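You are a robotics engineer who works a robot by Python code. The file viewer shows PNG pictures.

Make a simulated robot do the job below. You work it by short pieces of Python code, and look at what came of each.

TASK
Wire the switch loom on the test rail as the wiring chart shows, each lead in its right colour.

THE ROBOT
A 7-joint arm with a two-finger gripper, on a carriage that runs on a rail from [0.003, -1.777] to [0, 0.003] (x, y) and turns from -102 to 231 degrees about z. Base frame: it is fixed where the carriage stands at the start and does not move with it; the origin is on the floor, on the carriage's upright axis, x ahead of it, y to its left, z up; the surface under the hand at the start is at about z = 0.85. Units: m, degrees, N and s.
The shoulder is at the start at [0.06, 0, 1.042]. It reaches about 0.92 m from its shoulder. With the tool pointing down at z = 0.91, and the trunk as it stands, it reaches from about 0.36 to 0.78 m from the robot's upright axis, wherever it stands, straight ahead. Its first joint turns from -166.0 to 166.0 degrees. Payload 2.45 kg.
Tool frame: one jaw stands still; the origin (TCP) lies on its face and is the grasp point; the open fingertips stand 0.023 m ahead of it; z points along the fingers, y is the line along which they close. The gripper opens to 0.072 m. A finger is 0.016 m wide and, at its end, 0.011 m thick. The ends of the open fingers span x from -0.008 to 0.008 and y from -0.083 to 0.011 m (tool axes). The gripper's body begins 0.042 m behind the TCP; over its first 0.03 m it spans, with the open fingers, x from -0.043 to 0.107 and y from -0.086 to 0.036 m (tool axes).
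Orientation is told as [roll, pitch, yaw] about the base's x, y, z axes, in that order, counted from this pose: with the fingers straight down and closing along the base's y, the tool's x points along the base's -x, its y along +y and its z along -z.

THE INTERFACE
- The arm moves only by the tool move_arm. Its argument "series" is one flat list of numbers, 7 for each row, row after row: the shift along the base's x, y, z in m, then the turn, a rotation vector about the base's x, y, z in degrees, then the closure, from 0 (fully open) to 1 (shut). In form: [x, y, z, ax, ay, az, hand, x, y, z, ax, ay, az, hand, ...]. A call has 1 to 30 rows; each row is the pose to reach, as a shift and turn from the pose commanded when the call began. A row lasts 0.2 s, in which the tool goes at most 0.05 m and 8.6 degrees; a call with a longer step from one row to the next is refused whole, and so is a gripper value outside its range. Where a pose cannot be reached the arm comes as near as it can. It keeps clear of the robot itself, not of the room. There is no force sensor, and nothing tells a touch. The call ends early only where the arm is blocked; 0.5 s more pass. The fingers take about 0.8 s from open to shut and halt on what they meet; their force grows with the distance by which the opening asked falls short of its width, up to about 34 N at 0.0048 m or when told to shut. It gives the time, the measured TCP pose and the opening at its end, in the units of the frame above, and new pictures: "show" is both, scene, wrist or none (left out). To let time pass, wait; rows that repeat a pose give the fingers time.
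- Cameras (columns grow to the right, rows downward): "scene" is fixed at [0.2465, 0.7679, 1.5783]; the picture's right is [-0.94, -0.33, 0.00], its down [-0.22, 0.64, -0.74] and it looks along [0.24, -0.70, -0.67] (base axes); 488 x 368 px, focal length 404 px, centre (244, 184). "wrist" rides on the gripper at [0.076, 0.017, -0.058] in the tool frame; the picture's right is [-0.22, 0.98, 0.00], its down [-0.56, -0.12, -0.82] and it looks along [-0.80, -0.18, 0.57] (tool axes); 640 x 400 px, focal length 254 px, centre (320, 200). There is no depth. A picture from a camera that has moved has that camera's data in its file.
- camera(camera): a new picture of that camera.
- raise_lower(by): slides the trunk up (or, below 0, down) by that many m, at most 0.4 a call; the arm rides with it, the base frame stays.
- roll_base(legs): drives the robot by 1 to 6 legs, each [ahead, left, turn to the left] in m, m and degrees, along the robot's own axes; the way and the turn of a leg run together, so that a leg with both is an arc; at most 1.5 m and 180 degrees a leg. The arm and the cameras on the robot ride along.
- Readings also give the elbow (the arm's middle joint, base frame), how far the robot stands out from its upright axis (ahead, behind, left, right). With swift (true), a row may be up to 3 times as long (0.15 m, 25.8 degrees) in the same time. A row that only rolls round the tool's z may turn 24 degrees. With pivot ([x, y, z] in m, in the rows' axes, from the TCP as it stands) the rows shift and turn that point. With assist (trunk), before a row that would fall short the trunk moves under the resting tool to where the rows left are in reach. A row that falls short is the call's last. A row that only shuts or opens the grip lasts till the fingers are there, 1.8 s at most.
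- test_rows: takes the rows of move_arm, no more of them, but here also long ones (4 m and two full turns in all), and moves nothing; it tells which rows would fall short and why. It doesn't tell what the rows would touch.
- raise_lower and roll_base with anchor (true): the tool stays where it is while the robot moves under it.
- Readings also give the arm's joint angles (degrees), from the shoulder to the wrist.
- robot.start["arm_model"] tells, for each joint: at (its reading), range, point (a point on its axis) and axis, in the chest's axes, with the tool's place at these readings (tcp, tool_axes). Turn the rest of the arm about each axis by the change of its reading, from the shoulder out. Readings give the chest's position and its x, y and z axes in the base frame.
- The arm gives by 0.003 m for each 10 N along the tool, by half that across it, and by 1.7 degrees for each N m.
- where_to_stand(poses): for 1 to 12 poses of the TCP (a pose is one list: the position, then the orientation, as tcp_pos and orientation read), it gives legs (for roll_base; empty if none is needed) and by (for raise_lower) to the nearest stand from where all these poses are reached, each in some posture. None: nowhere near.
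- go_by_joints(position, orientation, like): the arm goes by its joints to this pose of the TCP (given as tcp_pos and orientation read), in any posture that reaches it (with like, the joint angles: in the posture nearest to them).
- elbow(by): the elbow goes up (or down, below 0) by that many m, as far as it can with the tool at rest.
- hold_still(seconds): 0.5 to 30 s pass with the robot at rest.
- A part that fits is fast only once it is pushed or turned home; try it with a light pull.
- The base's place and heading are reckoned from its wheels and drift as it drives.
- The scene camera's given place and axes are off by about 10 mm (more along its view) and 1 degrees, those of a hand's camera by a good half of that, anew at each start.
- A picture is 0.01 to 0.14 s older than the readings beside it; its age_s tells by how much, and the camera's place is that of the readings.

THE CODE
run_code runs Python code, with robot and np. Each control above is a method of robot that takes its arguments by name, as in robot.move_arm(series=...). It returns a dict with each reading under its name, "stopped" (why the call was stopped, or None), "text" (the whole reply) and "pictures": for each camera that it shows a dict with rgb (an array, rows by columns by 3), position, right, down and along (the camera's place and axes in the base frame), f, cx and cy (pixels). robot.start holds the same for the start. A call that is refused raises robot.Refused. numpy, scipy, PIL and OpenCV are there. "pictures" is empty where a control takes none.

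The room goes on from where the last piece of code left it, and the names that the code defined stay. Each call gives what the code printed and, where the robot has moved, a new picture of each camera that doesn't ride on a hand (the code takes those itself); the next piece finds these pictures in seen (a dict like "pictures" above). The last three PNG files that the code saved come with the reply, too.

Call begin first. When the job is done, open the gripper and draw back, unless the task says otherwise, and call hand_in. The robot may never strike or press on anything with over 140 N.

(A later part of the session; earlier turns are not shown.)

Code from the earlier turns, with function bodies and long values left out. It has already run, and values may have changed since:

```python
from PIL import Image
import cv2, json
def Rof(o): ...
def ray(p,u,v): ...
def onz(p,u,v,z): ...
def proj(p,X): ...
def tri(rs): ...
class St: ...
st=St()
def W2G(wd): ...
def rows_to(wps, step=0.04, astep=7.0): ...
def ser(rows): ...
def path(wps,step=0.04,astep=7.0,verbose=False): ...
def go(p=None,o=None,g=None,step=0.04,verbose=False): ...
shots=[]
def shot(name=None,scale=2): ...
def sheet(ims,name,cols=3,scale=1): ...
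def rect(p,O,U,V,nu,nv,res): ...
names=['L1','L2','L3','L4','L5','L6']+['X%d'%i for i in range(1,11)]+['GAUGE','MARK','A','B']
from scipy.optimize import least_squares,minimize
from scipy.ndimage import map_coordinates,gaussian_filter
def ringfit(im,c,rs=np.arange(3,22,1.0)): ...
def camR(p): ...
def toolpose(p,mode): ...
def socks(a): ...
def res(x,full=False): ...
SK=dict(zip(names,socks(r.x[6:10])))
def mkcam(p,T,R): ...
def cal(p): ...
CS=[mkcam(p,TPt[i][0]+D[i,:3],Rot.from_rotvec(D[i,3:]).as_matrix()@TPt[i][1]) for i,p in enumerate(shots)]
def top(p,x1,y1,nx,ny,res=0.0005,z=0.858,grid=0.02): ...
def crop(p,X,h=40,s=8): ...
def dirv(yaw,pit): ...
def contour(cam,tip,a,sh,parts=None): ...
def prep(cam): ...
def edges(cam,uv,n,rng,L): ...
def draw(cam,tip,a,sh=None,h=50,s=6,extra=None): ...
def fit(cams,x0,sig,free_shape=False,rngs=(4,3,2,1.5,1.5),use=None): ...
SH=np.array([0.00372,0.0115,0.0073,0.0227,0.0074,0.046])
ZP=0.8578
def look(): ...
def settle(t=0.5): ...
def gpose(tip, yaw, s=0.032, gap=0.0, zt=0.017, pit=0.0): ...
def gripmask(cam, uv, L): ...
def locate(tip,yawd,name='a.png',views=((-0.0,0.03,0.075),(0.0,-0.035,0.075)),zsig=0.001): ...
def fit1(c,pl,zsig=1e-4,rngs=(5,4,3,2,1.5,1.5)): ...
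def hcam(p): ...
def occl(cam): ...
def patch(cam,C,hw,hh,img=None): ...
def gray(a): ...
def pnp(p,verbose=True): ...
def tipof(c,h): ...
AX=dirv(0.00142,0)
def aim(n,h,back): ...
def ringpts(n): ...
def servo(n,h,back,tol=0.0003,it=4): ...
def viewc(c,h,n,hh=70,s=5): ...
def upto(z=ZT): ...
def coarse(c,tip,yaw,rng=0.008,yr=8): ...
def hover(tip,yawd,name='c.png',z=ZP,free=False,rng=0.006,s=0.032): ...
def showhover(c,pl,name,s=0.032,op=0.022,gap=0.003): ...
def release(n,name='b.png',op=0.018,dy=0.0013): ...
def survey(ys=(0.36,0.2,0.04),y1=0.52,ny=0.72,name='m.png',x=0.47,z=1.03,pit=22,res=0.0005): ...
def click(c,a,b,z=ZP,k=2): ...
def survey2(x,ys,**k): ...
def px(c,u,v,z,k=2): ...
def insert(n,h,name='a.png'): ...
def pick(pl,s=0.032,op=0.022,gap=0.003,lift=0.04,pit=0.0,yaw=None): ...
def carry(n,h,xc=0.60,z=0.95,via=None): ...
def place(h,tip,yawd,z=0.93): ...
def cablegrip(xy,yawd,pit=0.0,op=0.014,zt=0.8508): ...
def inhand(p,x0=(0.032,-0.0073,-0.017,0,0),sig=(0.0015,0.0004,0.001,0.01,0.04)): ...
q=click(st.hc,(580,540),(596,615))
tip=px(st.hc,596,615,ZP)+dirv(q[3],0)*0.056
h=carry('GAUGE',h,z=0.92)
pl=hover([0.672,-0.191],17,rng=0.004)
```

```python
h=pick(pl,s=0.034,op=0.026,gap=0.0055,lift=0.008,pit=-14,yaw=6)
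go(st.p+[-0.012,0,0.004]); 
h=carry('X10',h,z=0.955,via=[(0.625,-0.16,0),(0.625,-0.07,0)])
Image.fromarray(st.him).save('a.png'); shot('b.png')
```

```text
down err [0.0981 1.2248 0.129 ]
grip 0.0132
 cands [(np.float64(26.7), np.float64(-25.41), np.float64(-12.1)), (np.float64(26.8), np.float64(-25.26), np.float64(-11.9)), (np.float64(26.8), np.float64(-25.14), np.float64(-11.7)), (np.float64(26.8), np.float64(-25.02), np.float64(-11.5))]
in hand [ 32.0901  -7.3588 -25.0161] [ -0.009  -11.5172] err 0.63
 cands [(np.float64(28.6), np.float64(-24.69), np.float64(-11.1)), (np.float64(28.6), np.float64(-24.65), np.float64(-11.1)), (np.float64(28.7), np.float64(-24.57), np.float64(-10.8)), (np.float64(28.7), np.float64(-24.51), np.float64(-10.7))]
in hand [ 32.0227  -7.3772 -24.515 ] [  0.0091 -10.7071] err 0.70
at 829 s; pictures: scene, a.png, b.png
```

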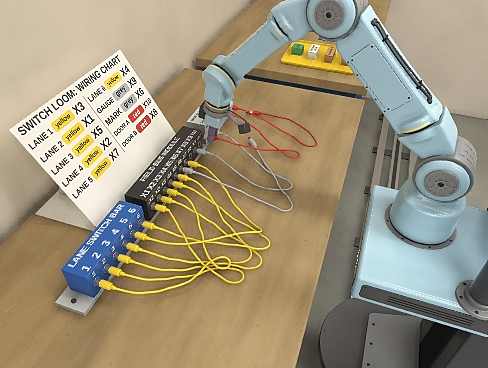

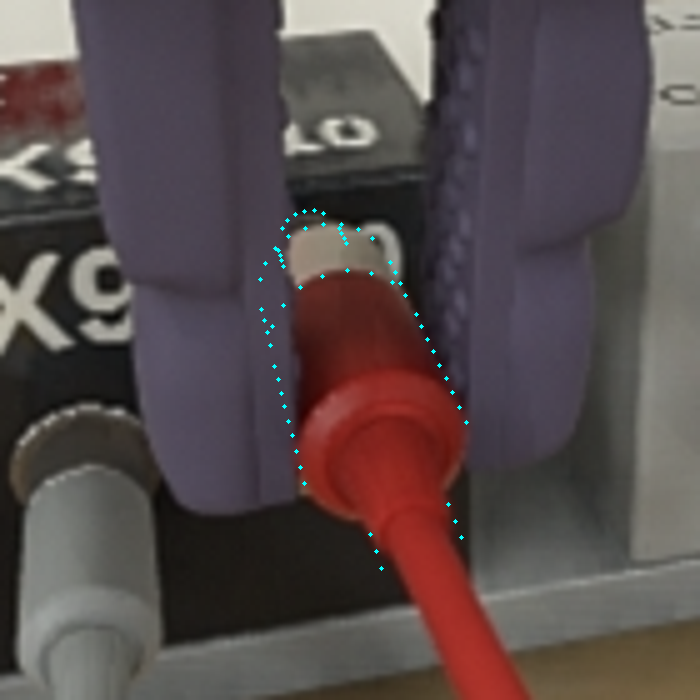

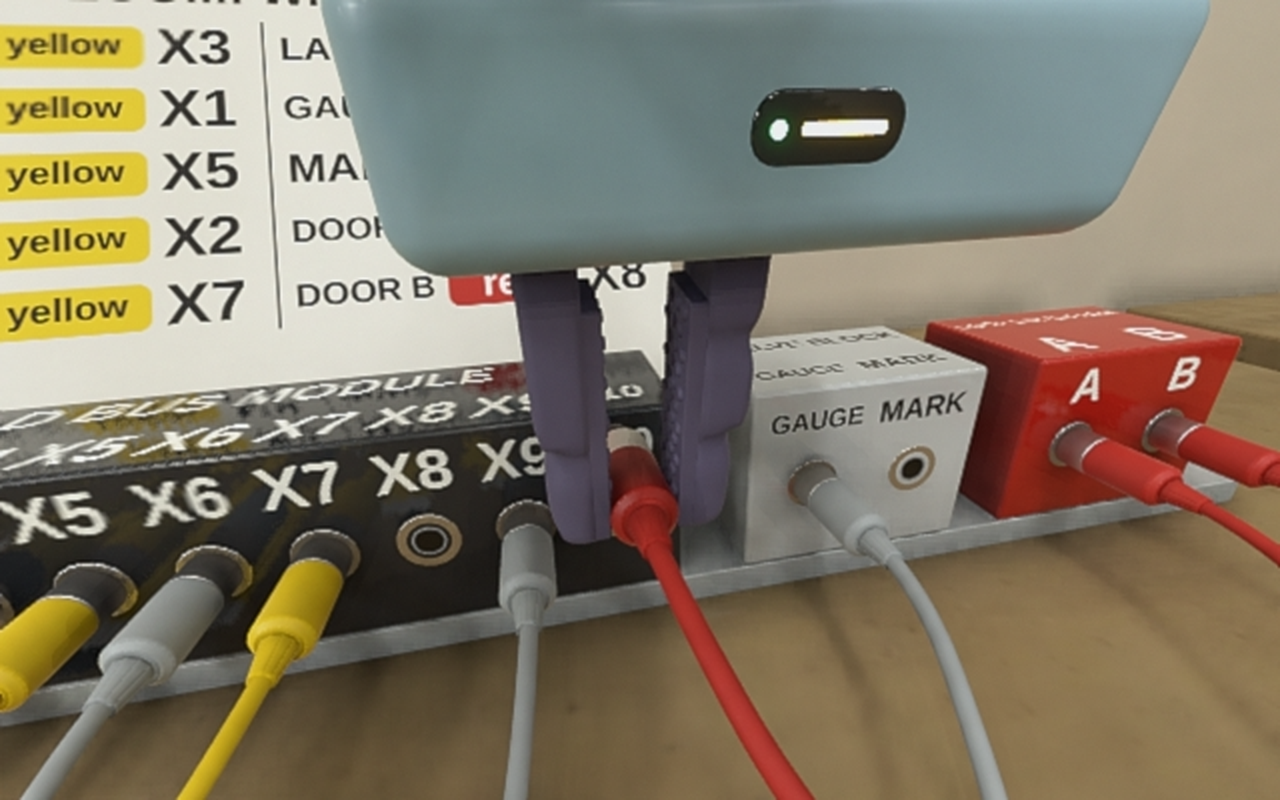

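```python
contour_old=contour
def rimpts(cam,tip,a,s,r=0.0073):
    c=cam['position']-tip; cp=c-(c@a)*a; e1=cp/np.linalg.norm(cp); e2=np.cross(a,e1)
    t=np.r_[np.linspace(-1.0,1.0,9),np.linspace(1.7,2.3,3),-np.linspace(1.7,2.3,3)][:,None]
    P=tip-a*s+r*(np.cos(t)*e1+np.sin(t)*e2); Tn=-np.sin(t)*e1+np.cos(t)*e2
    uv=proj(cam,P);d=proj(cam,P+Tn*1e-4)-uv;d/=np.linalg.norm(d,axis=1,keepdims=True)
    return uv,np.stack([-d[:,1],d[:,0]],1)
for cs,xx in [([CS[i] for i in [3,4,5,6]],[0.6344947,0.3106134,0.8577373,0.0971,-0.0049]),([CS[i] for i in [14,16,17]],[0.6560513,-0.1945716,0.8578944,0.0929,-0.0016])]:
    sc=[]
    ss=np.arange(0.041,0.048,0.00025)
    for s_ in ss:
        g=0
        for c in cs:
            uv,n=rimpts(c,np.array(xx[:3]),dirv(*xx[3:5]),s_); F=prep(c)
            sm=lambda q:np.stack([map_coordinates(F[...,k],[q[:,1]-.5,q[:,0]-.5],order=1) for k in range(3)],-1)
            g=g+np.linalg.norm(sm(uv+0.5*n)-sm(uv-0.5*n),axis=1)
        sc.append((g[:9].mean(),g[9:].mean()))
    sc=np.array(sc); print(ss[sc.argmax(0)],sc.max(0))
```

```text
[0.0468 0.044 ] [ 86.864  156.4787]
[0.0468 0.0438] [50.7767 61.964 ]
at 829 s; pictures: none, as the robot has not moved
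```

```python
def inhand(p,x0=(0.032,-0.0073,-0.017,0,0),sig=(0.0015,0.0004,0.001,0.01,0.04),sx=0.0006):
    x0=np.array(x0,float); c=hcam(p); F=prep(c); res=[]
    def con(y):
        tip=np.array([y[0],-0.00735,y[1]]);a=dirv(0,y[2]); uv,n,L=contour(c,tip,a,SH); u2,n2=rimpts(c,tip,a,0.044)
        return np.r_[uv,u2],np.r_[n,n2],np.r_[L,np.full(len(u2),7)]
    WL=np.array([.3,.3,.6,1,1,.6,0,1]); sg=np.array([sx,0.002,0.08])
    sm=lambda q:np.stack([map_coordinates(F[...,k],[q[:,1]-.5,q[:,0]-.5],order=1) for k in range(3)],-1)
    for dp in [-4,-2,0,2,4]:
        yp=np.array([x0[0],x0[2]+0.03*np.radians(dp),x0[4]+np.radians(dp)]); y=yp.copy()
        for rng in (3,2,1.5,1.2):
            uv,n,L=con(y); e,w=edges(c,uv,n,rng,L); w=w*WL[L]*gripmask(c,uv,L)
            def f(z):
                o=((con(yp+z*sg)[0]-e)*n).sum(1)*w/0.7; return np.r_[np.sign(o)*np.sqrt(np.log1p(o**2)),z]
            y=yp+least_squares(f,(y-yp)/sg,method='lm').x*sg
        uv,n,L=con(y); g=np.minimum(np.linalg.norm(sm(uv+n)-sm(uv-n),axis=1),60)*gripmask(c,uv,L)*WL[L]
        res.append((g.mean(),y))
    y=max(res,key=lambda r:r[0])[1]; x=np.array([y[0],-0.00735,y[1],0,y[2]])
    print('in hand',x[:3]*1000,np.degrees(x[4]),[(round(float(r[0]),1),round(float(r[1][1]*1000),1)) for r in res])
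    return x,draw(c,x[:3],dirv(*x[3:5]),h=70,s=5,extra=None)
h2,st.him=inhand(shots[-1],x0=(0.0327,0,-0.0262,0,np.radians(-14))); Image.fromarray(st.him).save('a.png')
```

```text
in hand [ 32.8588  -7.35   -27.1402] -15.00705199737564 [(21.5, -27.1), (21.2, -27.0), (21.4, -26.9), (21.3, -26.7), (21.1, -26.4)]
at 829 s; pictures: a.png
```

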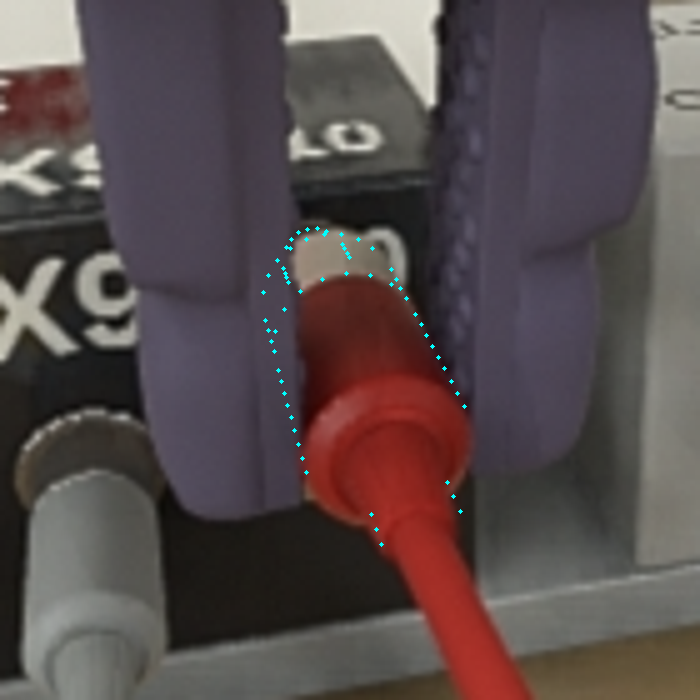

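```python
h=np.array([0.0327,-0.00735,-0.0263,0,np.radians(-13.7)])
insert('X10',h); release('X10')
go([0.5,-0.12,1.0]); survey(ys=(-0.1,-0.26),y1=0.10,ny=0.54,x=0.47)
```

```text
pnp n=8 rms 0.13 shift [-0.48  0.61  0.35] | err [ 0.78  0.02 -0.78]
 d -1.5 tip [-2.06  0.27 -0.17] lag [ 0.99 -0.22 -0.31] [0.0, -13.8, 0.1] 0.0132
 d 4.8 tip [ 2.61 -0.15 -0.08] lag [ 2.53 -0.04 -0.45] [0.0, -13.7, 0.0] 0.0135
 d 15.0 tip [10.64 -0.13 -0.04] lag [ 4.51 -0.1  -0.54] [0.0, -13.1, -0.2] 0.0135
 d 16.0 tip [10.7  -0.15 -0.04] lag [ 5.41 -0.08 -0.63] [0.1, -13.1, -0.2] 0.0135
 d 17.0 tip [10.72 -0.13 -0.09] lag [ 6.28 -0.19 -0.77] [-0.1, -12.8, -0.2] 0.0135
 d 9.5 tip [10.55 -0.1   0.04] lag [-0.66 -0.   -0.21] [-0.1, -13.7, 0.1] 0.0135
seated X10 [10.35 -0.13  0.35] [-0.3473 -1.3695] 0.64
at 849 s; pictures: scene, a.png, b.png, m.png
```

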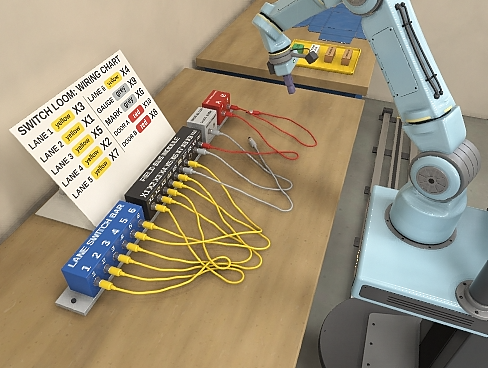

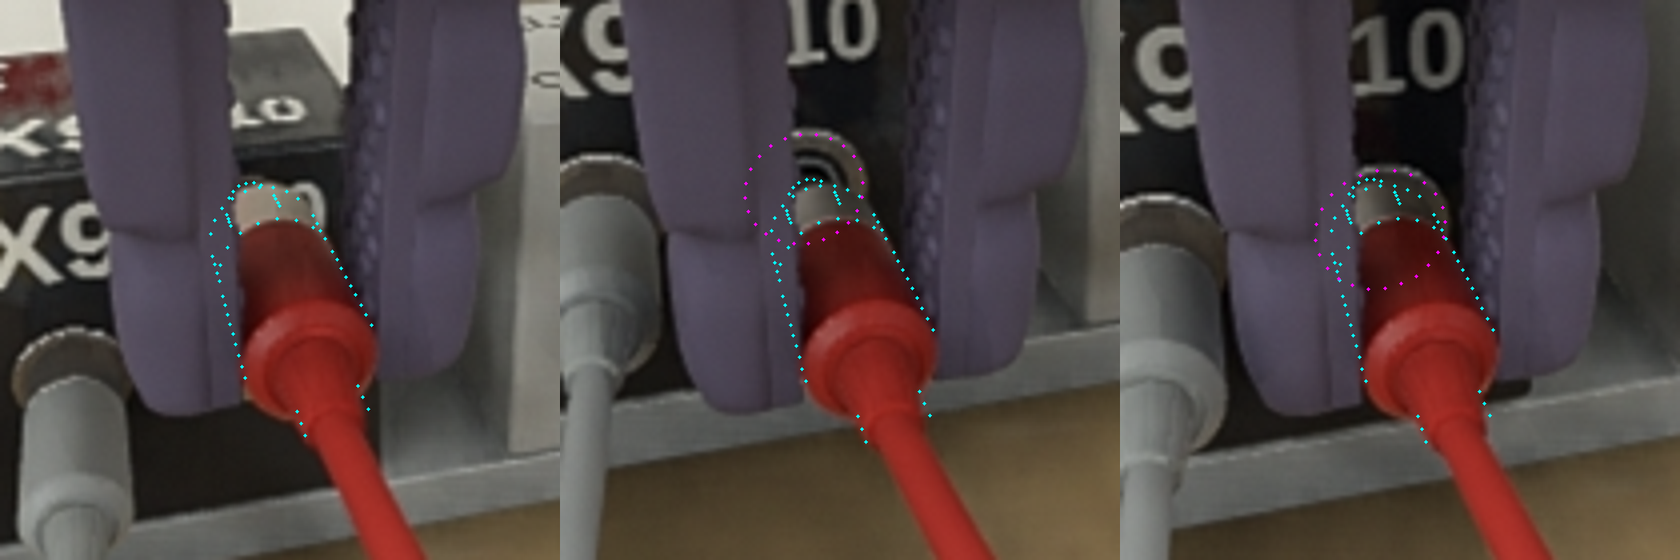

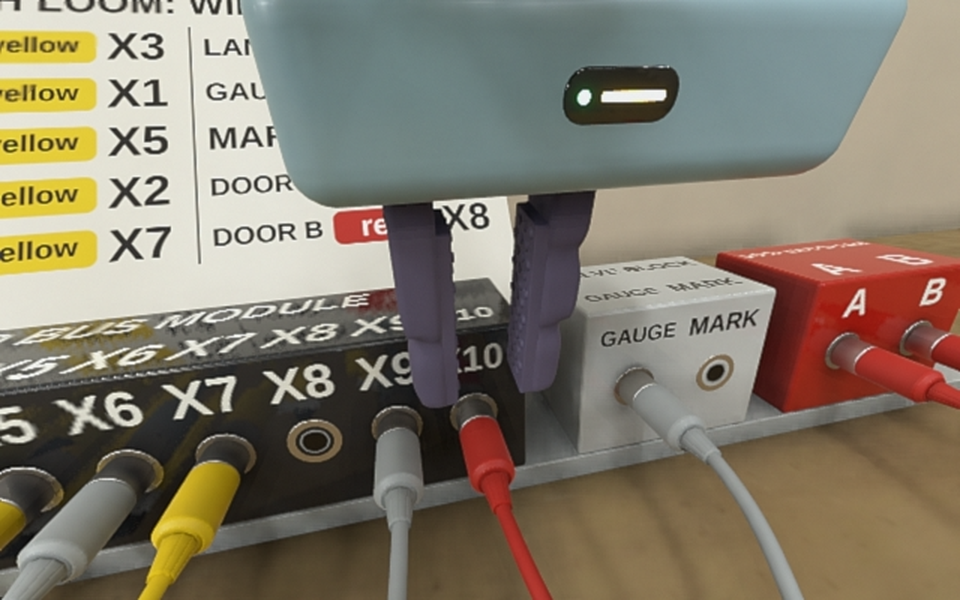

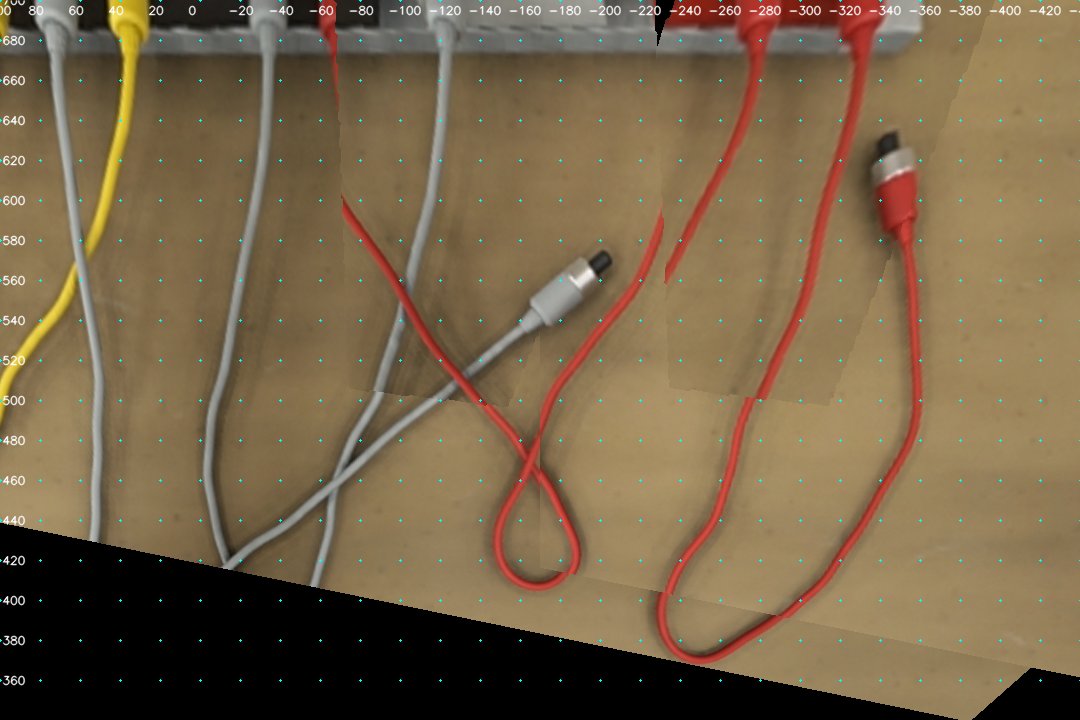

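```python
go([0.53,-0.17,0.99],[0,0,-25]); pl=hover([0.572,-0.203],-50,rng=0.004)
ims_=[]
for z in [0.858,0.868,0.878]:
    A=top(st.cs[0],0.62,-0.12,0.14,0.13,0.00025,z=z,grid=0.01).astype(float);B=top(st.cs[1],0.62,-0.12,0.14,0.13,0.00025,z=z,grid=0.01).astype(float); ims_.append(((A+B)/2).astype(np.uint8))
sheet(ims_,'a.png',3)
```

```text
plug [ 572.0111 -204.6765  857.8103] [-49.783   -0.0335] err 0.52
at 854 s; pictures: scene, c.png, a.png
```

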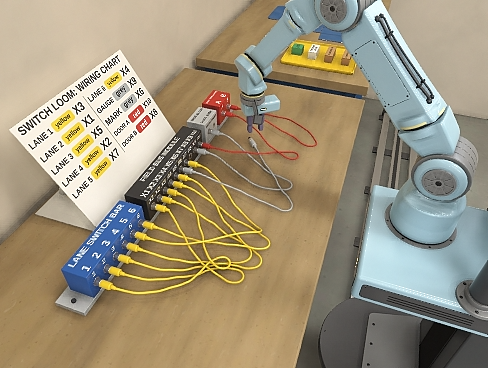

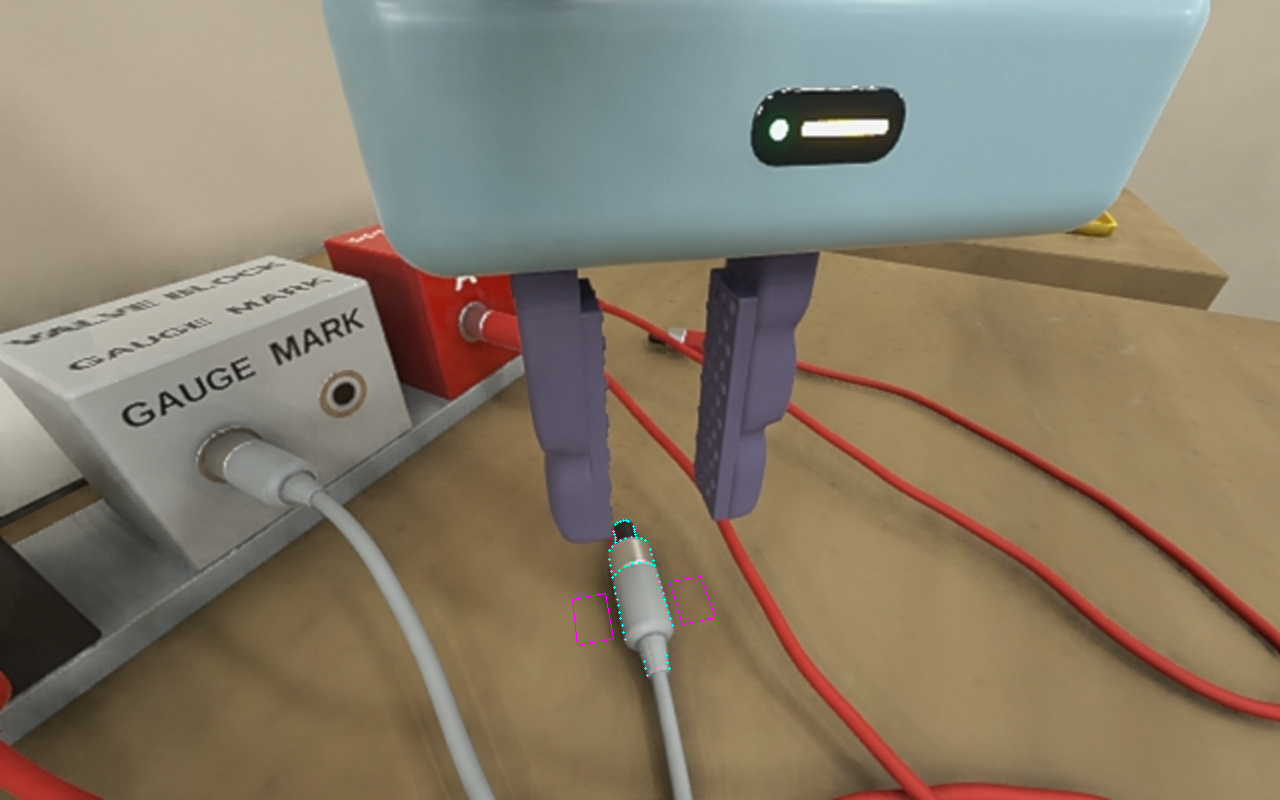

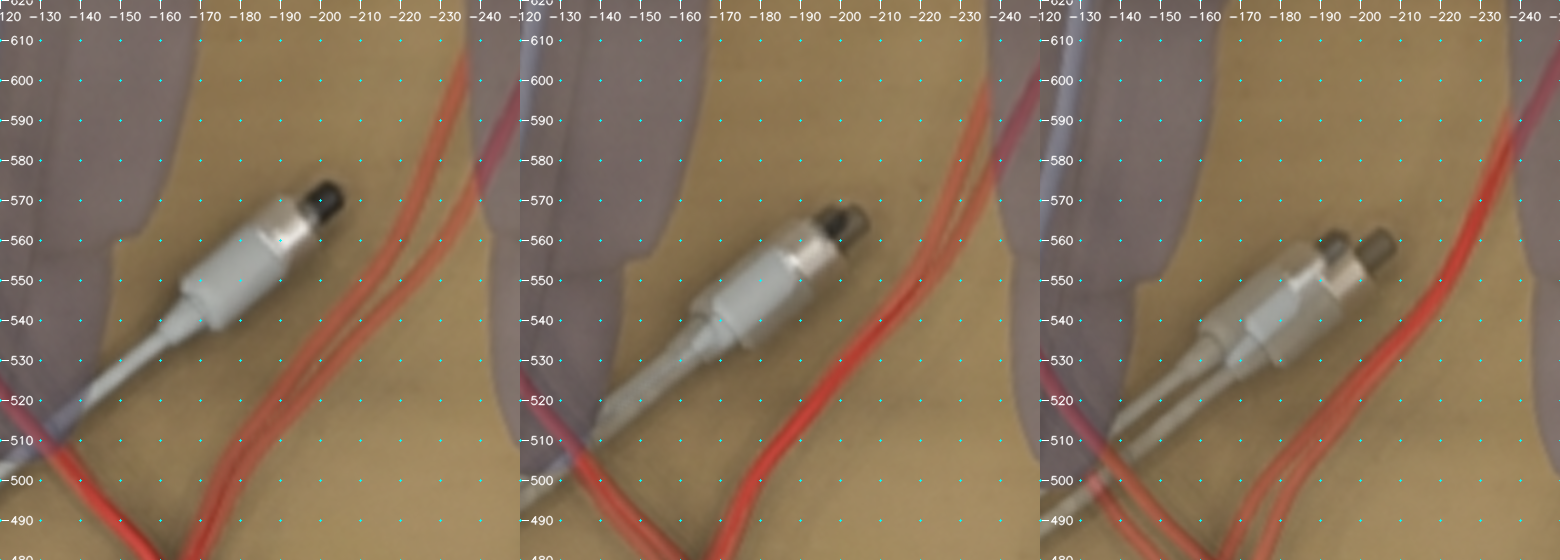

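```python
h=pick(pl,lift=0.025,op=0.021)
h=carry('MARK',h,z=0.92,via=[(0.59,-0.175,-15)])
Image.fromarray(st.him).save('a.png'); shot('b.png')
```

```text
down err [ 0.9892  0.6466 -0.1103]
grip 0.0136
in hand [ 31.4896  -7.35   -17.0895] -1.8229852841597014 [(16.3, -17.1), (16.3, -17.0), (16.3, -16.9), (16.2, -16.8), (16.1, -16.7)]
in hand [ 31.4276  -7.35   -16.5939] -1.3035067093068633 [(14.0, -16.6), (13.7, -16.3), (13.7, -16.2), (13.6, -16.1), (13.6, -16.0)]
at 865 s; pictures: scene, a.png, b.png
```

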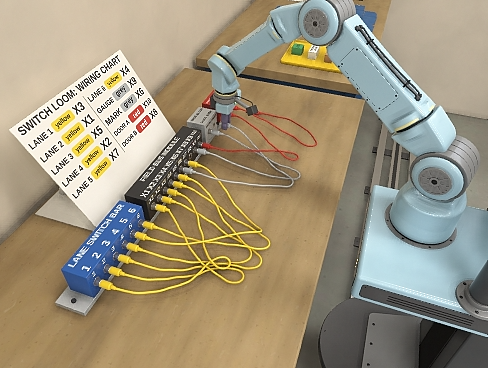

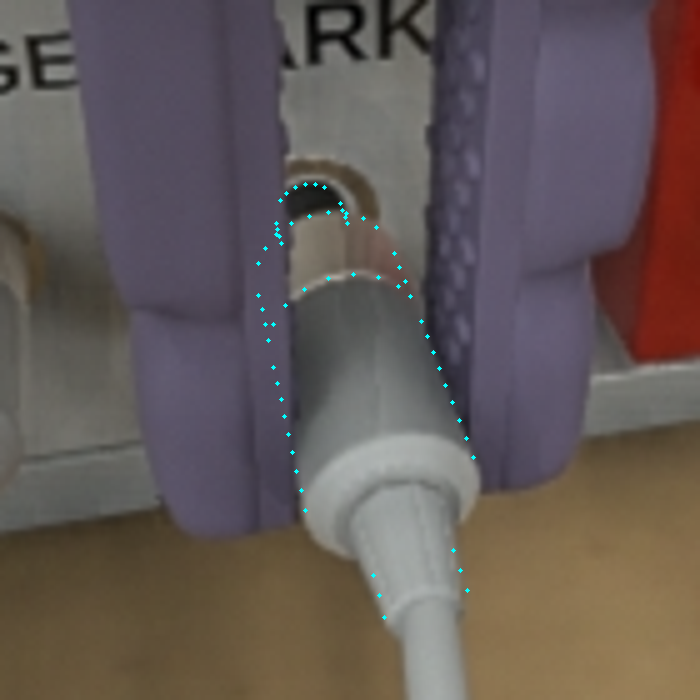

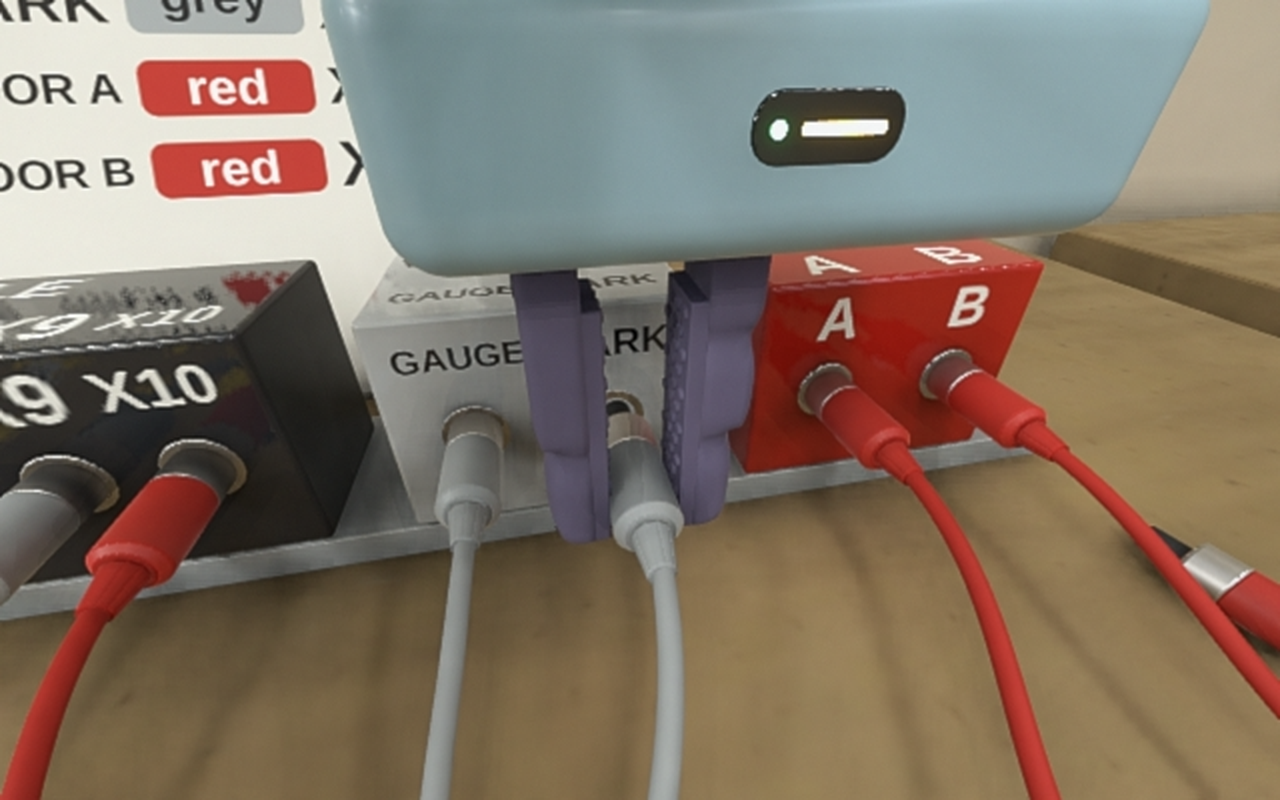

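```python
h[2]=-0.0163;h[4]=0.0
insert('MARK',h); release('MARK')
go([0.56,-0.33,0.98]); pl=hover([0.630,-0.345],8,rng=0.005)
```

```text
pnp n=4 rms 0.10 shift [ 0.32 -0.05  0.14] | err [ 0.74 -0.73  0.68]
 d -1.5 tip [-0.87  0.54  0.01] lag [-0.19 -1.06  0.61] [0.1, -0.3, 0.0] 0.0136
 d 4.8 tip [4.79 0.09 0.58] lag [ 0.39 -0.85 -0.11] [0.2, 0.0, 0.0] 0.0136
 d 14.9 tip [12.01  0.06  0.4 ] lag [ 3.17 -0.53 -0.03] [0.3, 0.3, -0.3] 0.0136
 d 15.9 tip [12.07  0.03  0.38] lag [ 4.11 -0.49 -0.03] [0.3, 0.3, -0.3] 0.0136
 d 10.6 tip [11.98  0.07  0.5 ] lag [-0.93 -0.43  0.16] [0.2, -0.3, 0.0] 0.0136
seated MARK [12.85  0.04  0.14] [ 0.0458 -0.0608] 0.32
plug [ 632.1639 -343.7092  857.8051] [10.2326  0.0328] err 0.40
at 882 s; pictures: scene, a.png, b.png, c.png
```

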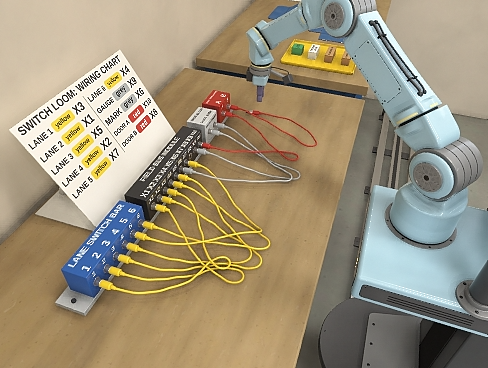

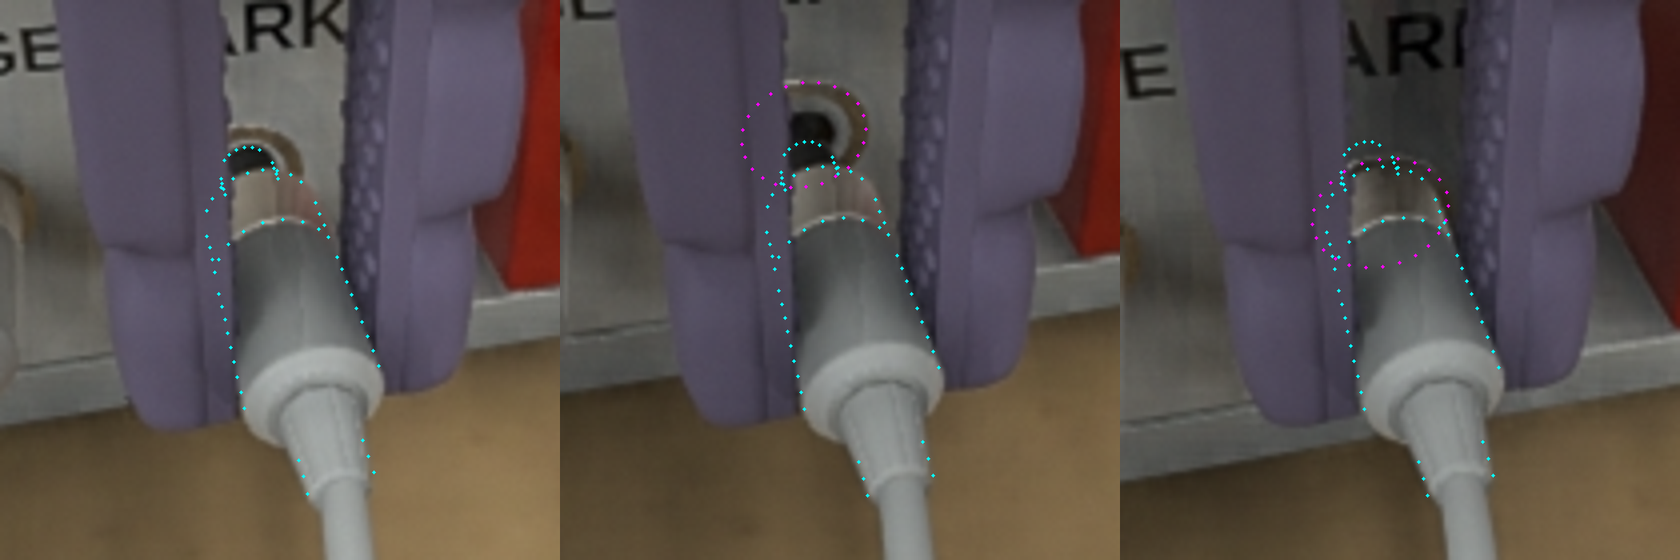

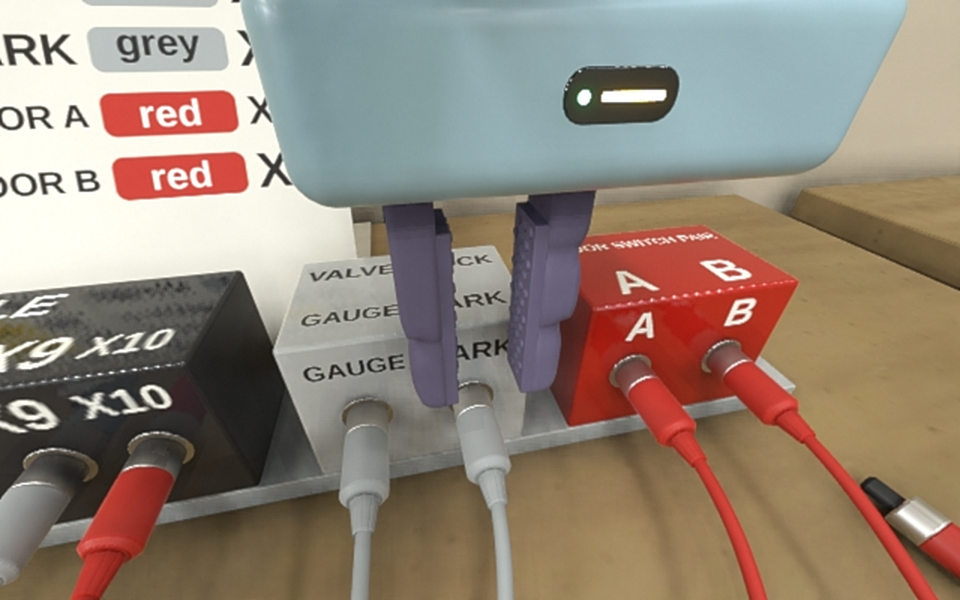

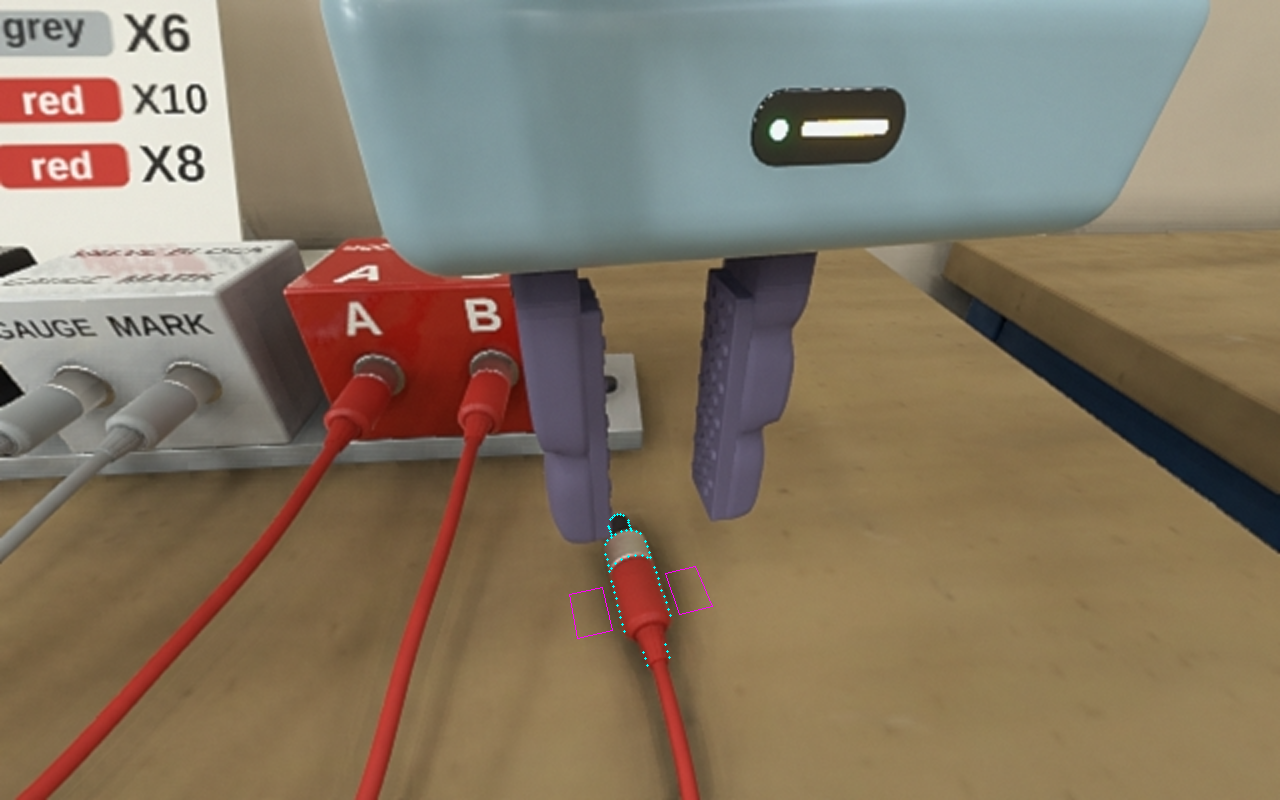

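```python
h=pick(pl,lift=0.03)
h=carry('X8',h,z=0.965,via=[(0.58,-0.32,0,0.99),(0.58,-0.2,0,1.0),(0.60,-0.08,0,0.98),(0.615,-0.005,0,0.965)])
Image.fromarray(st.him).save('a.png'); shot('b.png')
```

```text
down err [ 1.1838  0.8243 -0.2051]
grip 0.0134
in hand [ 31.647   -7.35   -16.1652] -0.988101135061388 [(17.9, -16.3), (17.9, -16.2), (17.9, -16.2), (17.8, -16.0), (14.8, -13.7)]
in hand [ 31.3689  -7.35   -15.9317] -0.9674596250885793 [(20.8, -16.0), (20.9, -15.9), (20.8, -15.9), (20.8, -15.8), (20.6, -15.8)]
at 896 s; pictures: scene, a.png, b.png
```

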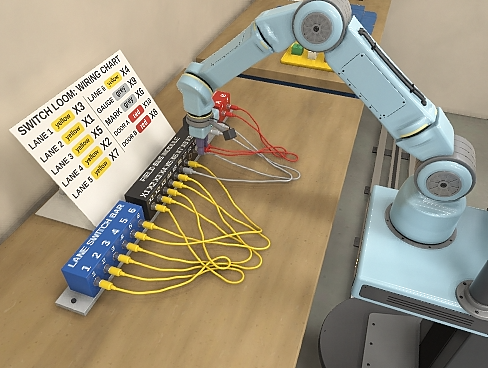

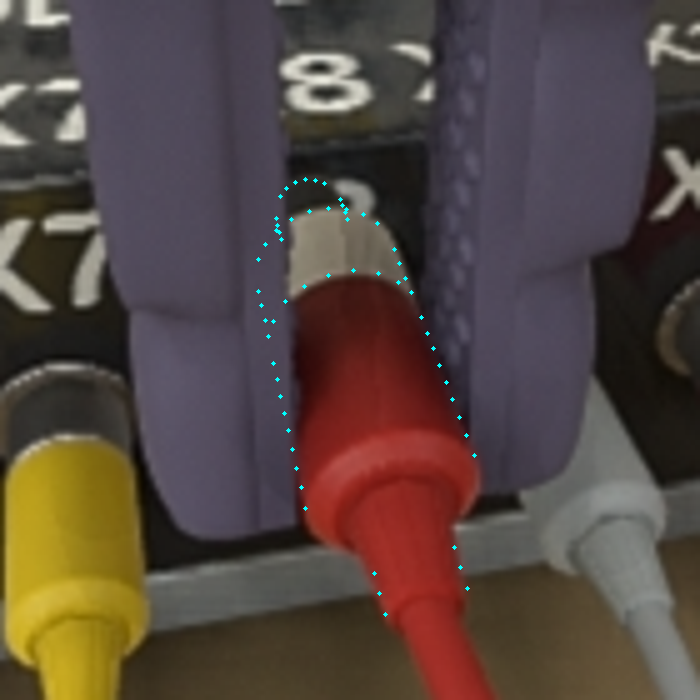

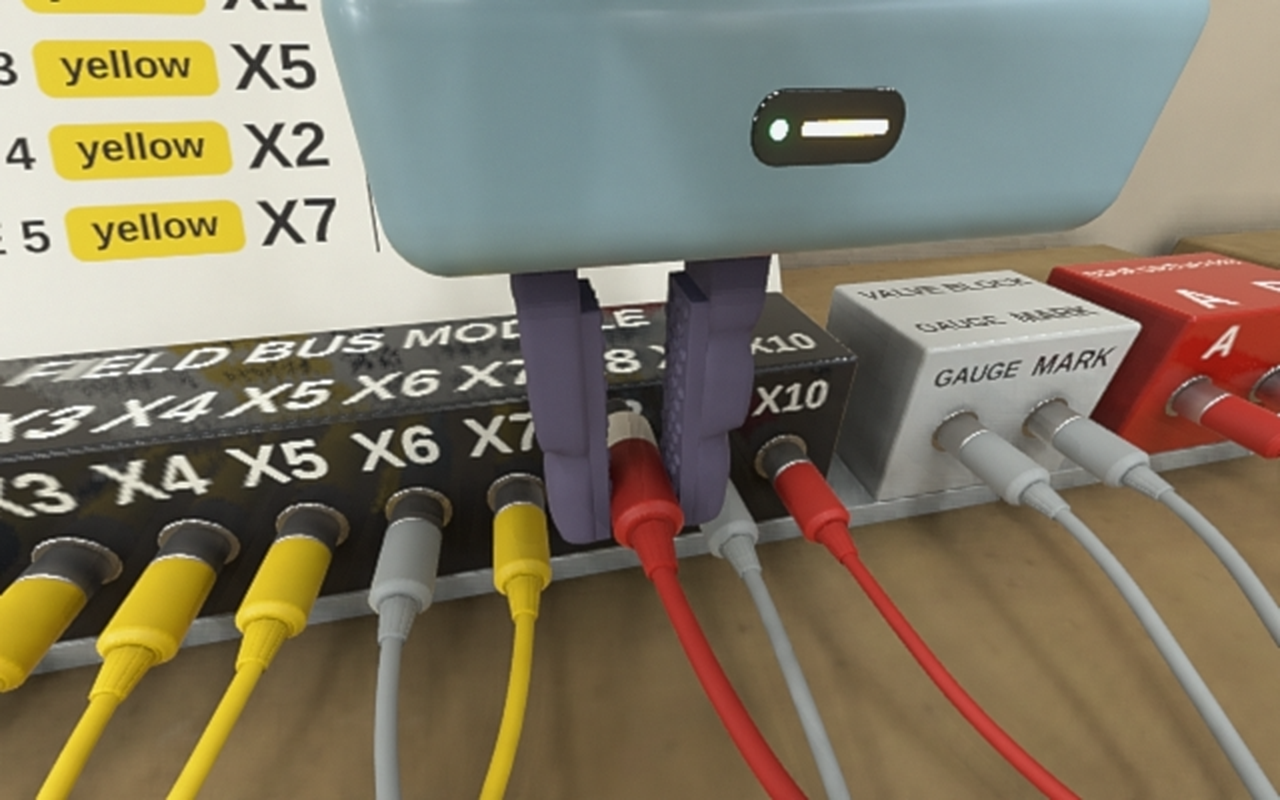

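```python
h[2]=-0.0159;h[4]=0.003
insert('X8',h); release('X8',op=0.0175,dy=0.0012)
upto(1.0)
```

```text
pnp n=5 rms 0.06 shift [-0.72  0.23 -0.1 ] | err [ 0.15 -0.09 -0.1 ]
 d -1.5 tip [-1.08  0.2  -0.17] lag [-0.34 -0.33  0.14] [0.1, 0.1, -0.1] 0.0134
 d 4.8 tip [ 3.26 -0.04  0.19] lag [ 1.57 -0.21 -0.22] [0.0, 0.2, -0.1] 0.0134
 d 15.3 tip [11.43 -0.08  0.16] lag [ 3.74 -0.11 -0.29] [0.1, 0.6, -0.3] 0.0134
 d 16.3 tip [11.42 -0.1   0.16] lag [ 4.72 -0.12 -0.34] [0.1, 0.7, -0.3] 0.0134
 d 10.3 tip [11.46 -0.07  0.23] lag [-0.98 -0.01  0.03] [0.1, -0.1, 0.0] 0.0134
seated X8 [12.6  -0.11  0.2 ] [-0.0326 -0.1157] 0.66
at 910 s; pictures: scene, a.png, b.png
```

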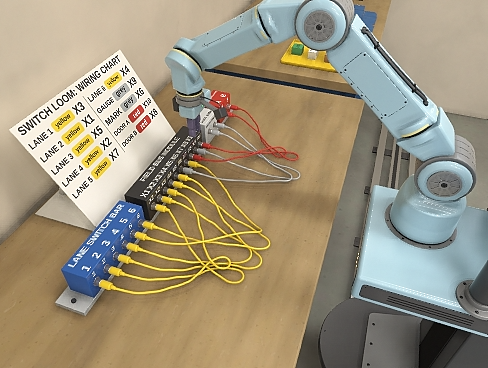

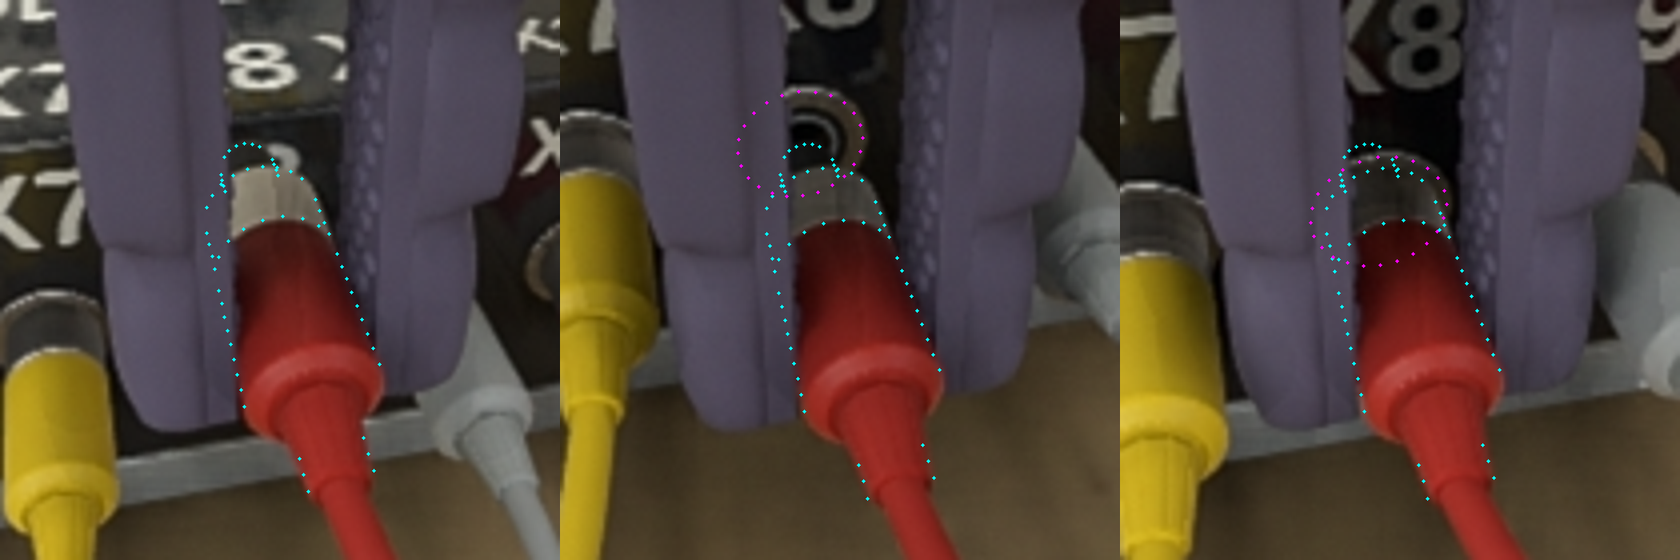

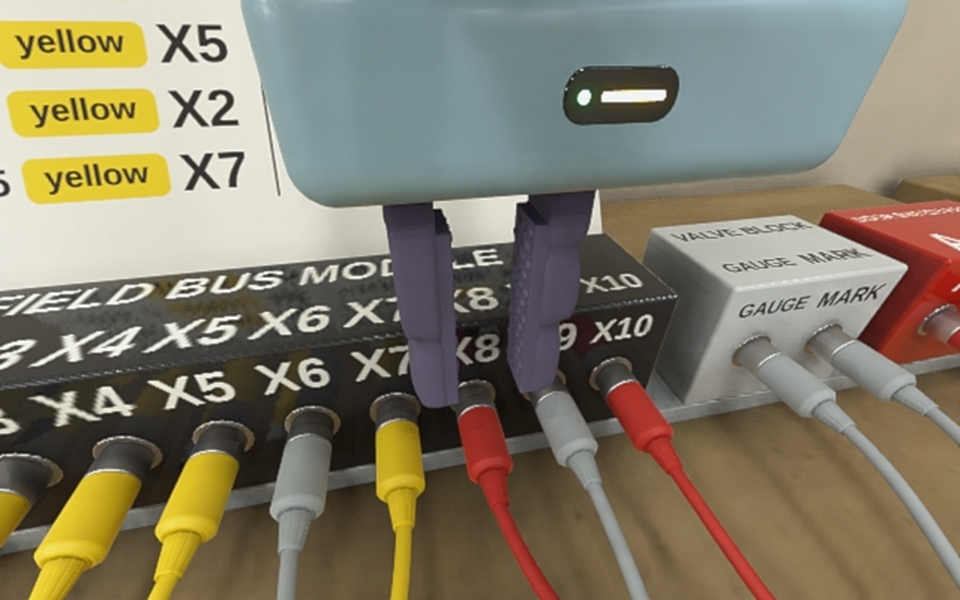

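```python
vc=[]
for y in [-0.27,-0.16,-0.05,0.05,0.15,0.26,0.36]:
    x=0.675 if y<0.3 else 0.655
    go([x,y,0.985],[0,0 if y>0.2 else 4,0],0.0); settle(); vc.append(pnp(shot()))
go([0.55,0.3,1.02],[0,0,0])
ims_=[]
for n in names:
    c=min(vc,key=lambda c:abs(c['position'][1]-SK[n][1]))
    im=rect(c,SK[n]+[0.008,0.014,0.0074],[0,-1,0],[-1,0,0],187,400,0.00015).copy()
    for dx,col in((0,(0,255,255)),(-0.011,(255,0,255))):
        v=int((0.008-dx)/0.00015); cv2.line(im,(0,v),(25,v),col,1); cv2.line(im,(162,v),(187,v),col,1)
    cv2.putText(im,n,(5,390),0,0.6,(255,255,255),2); ims_.append(im)
    x,e=fit([c],np.r_[SK[n]+AX*0.012,0,0.0],[0.002,0.0002,0.0002,0.01,0.01],use=lambda c,uv,L:np.isin(L,[2,4,5]))
    print('\n',n,np.round((x[:3]-SK[n])*1000,2),end='')
sheet(ims_,'a.png',10)
sheet([c['rgb'][::-1,::-1] for c in vc[1:]],'b.png',3)
```

```text
pnp n=4 rms 0.07 shift [ 0.02 -0.01 -0.05] | pnp n=6 rms 0.11 shift [-0.23  0.19  1.2 ] | pnp n=9 rms 0.09 shift [ 0.31 -0.    0.44] | pnp n=10 rms 0.08 shift [0.52 0.19 1.18] | pnp n=10 rms 0.09 shift [-0.31  0.1   0.41] | pnp n=10 rms 0.08 shift [-0.16 -0.53  0.04] | pnp n=6 rms 0.07 shift [ 0.36  0.17 -0.04] | 
 L1 [11.44  0.06  0.04]
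 L2 [12.31  0.    0.06]
 L3 [12.26 -0.02  0.07]
 L4 [11.98 -0.07  0.1 ]
 L5 [12.24  0.06  0.07]
 L6 [12.35 -0.03  0.08]
 X1 [12.36 -0.02  0.07]
 X2 [12.22 -0.04  0.07]
 X3 [12.36  0.    0.09]
 X4 [12.23 -0.02  0.08]
 X5 [12.41 -0.02  0.1 ]
 X6 [12.4  -0.    0.09]
 X7 [12.24 -0.08  0.11]
 X8 [11.43 -0.02  0.07]
 X9 [12.41 -0.05  0.09]
 X10 [11.29 -0.03 -0.02]
 GAUGE [12.42 -0.02  0.07]
 MARK [12.59 -0.03  0.07]
 A [11.52  0.15  0.01]
 B [11.62  0.09 -0.06]
at 923 s; pictures: scene, a.png, b.png
```

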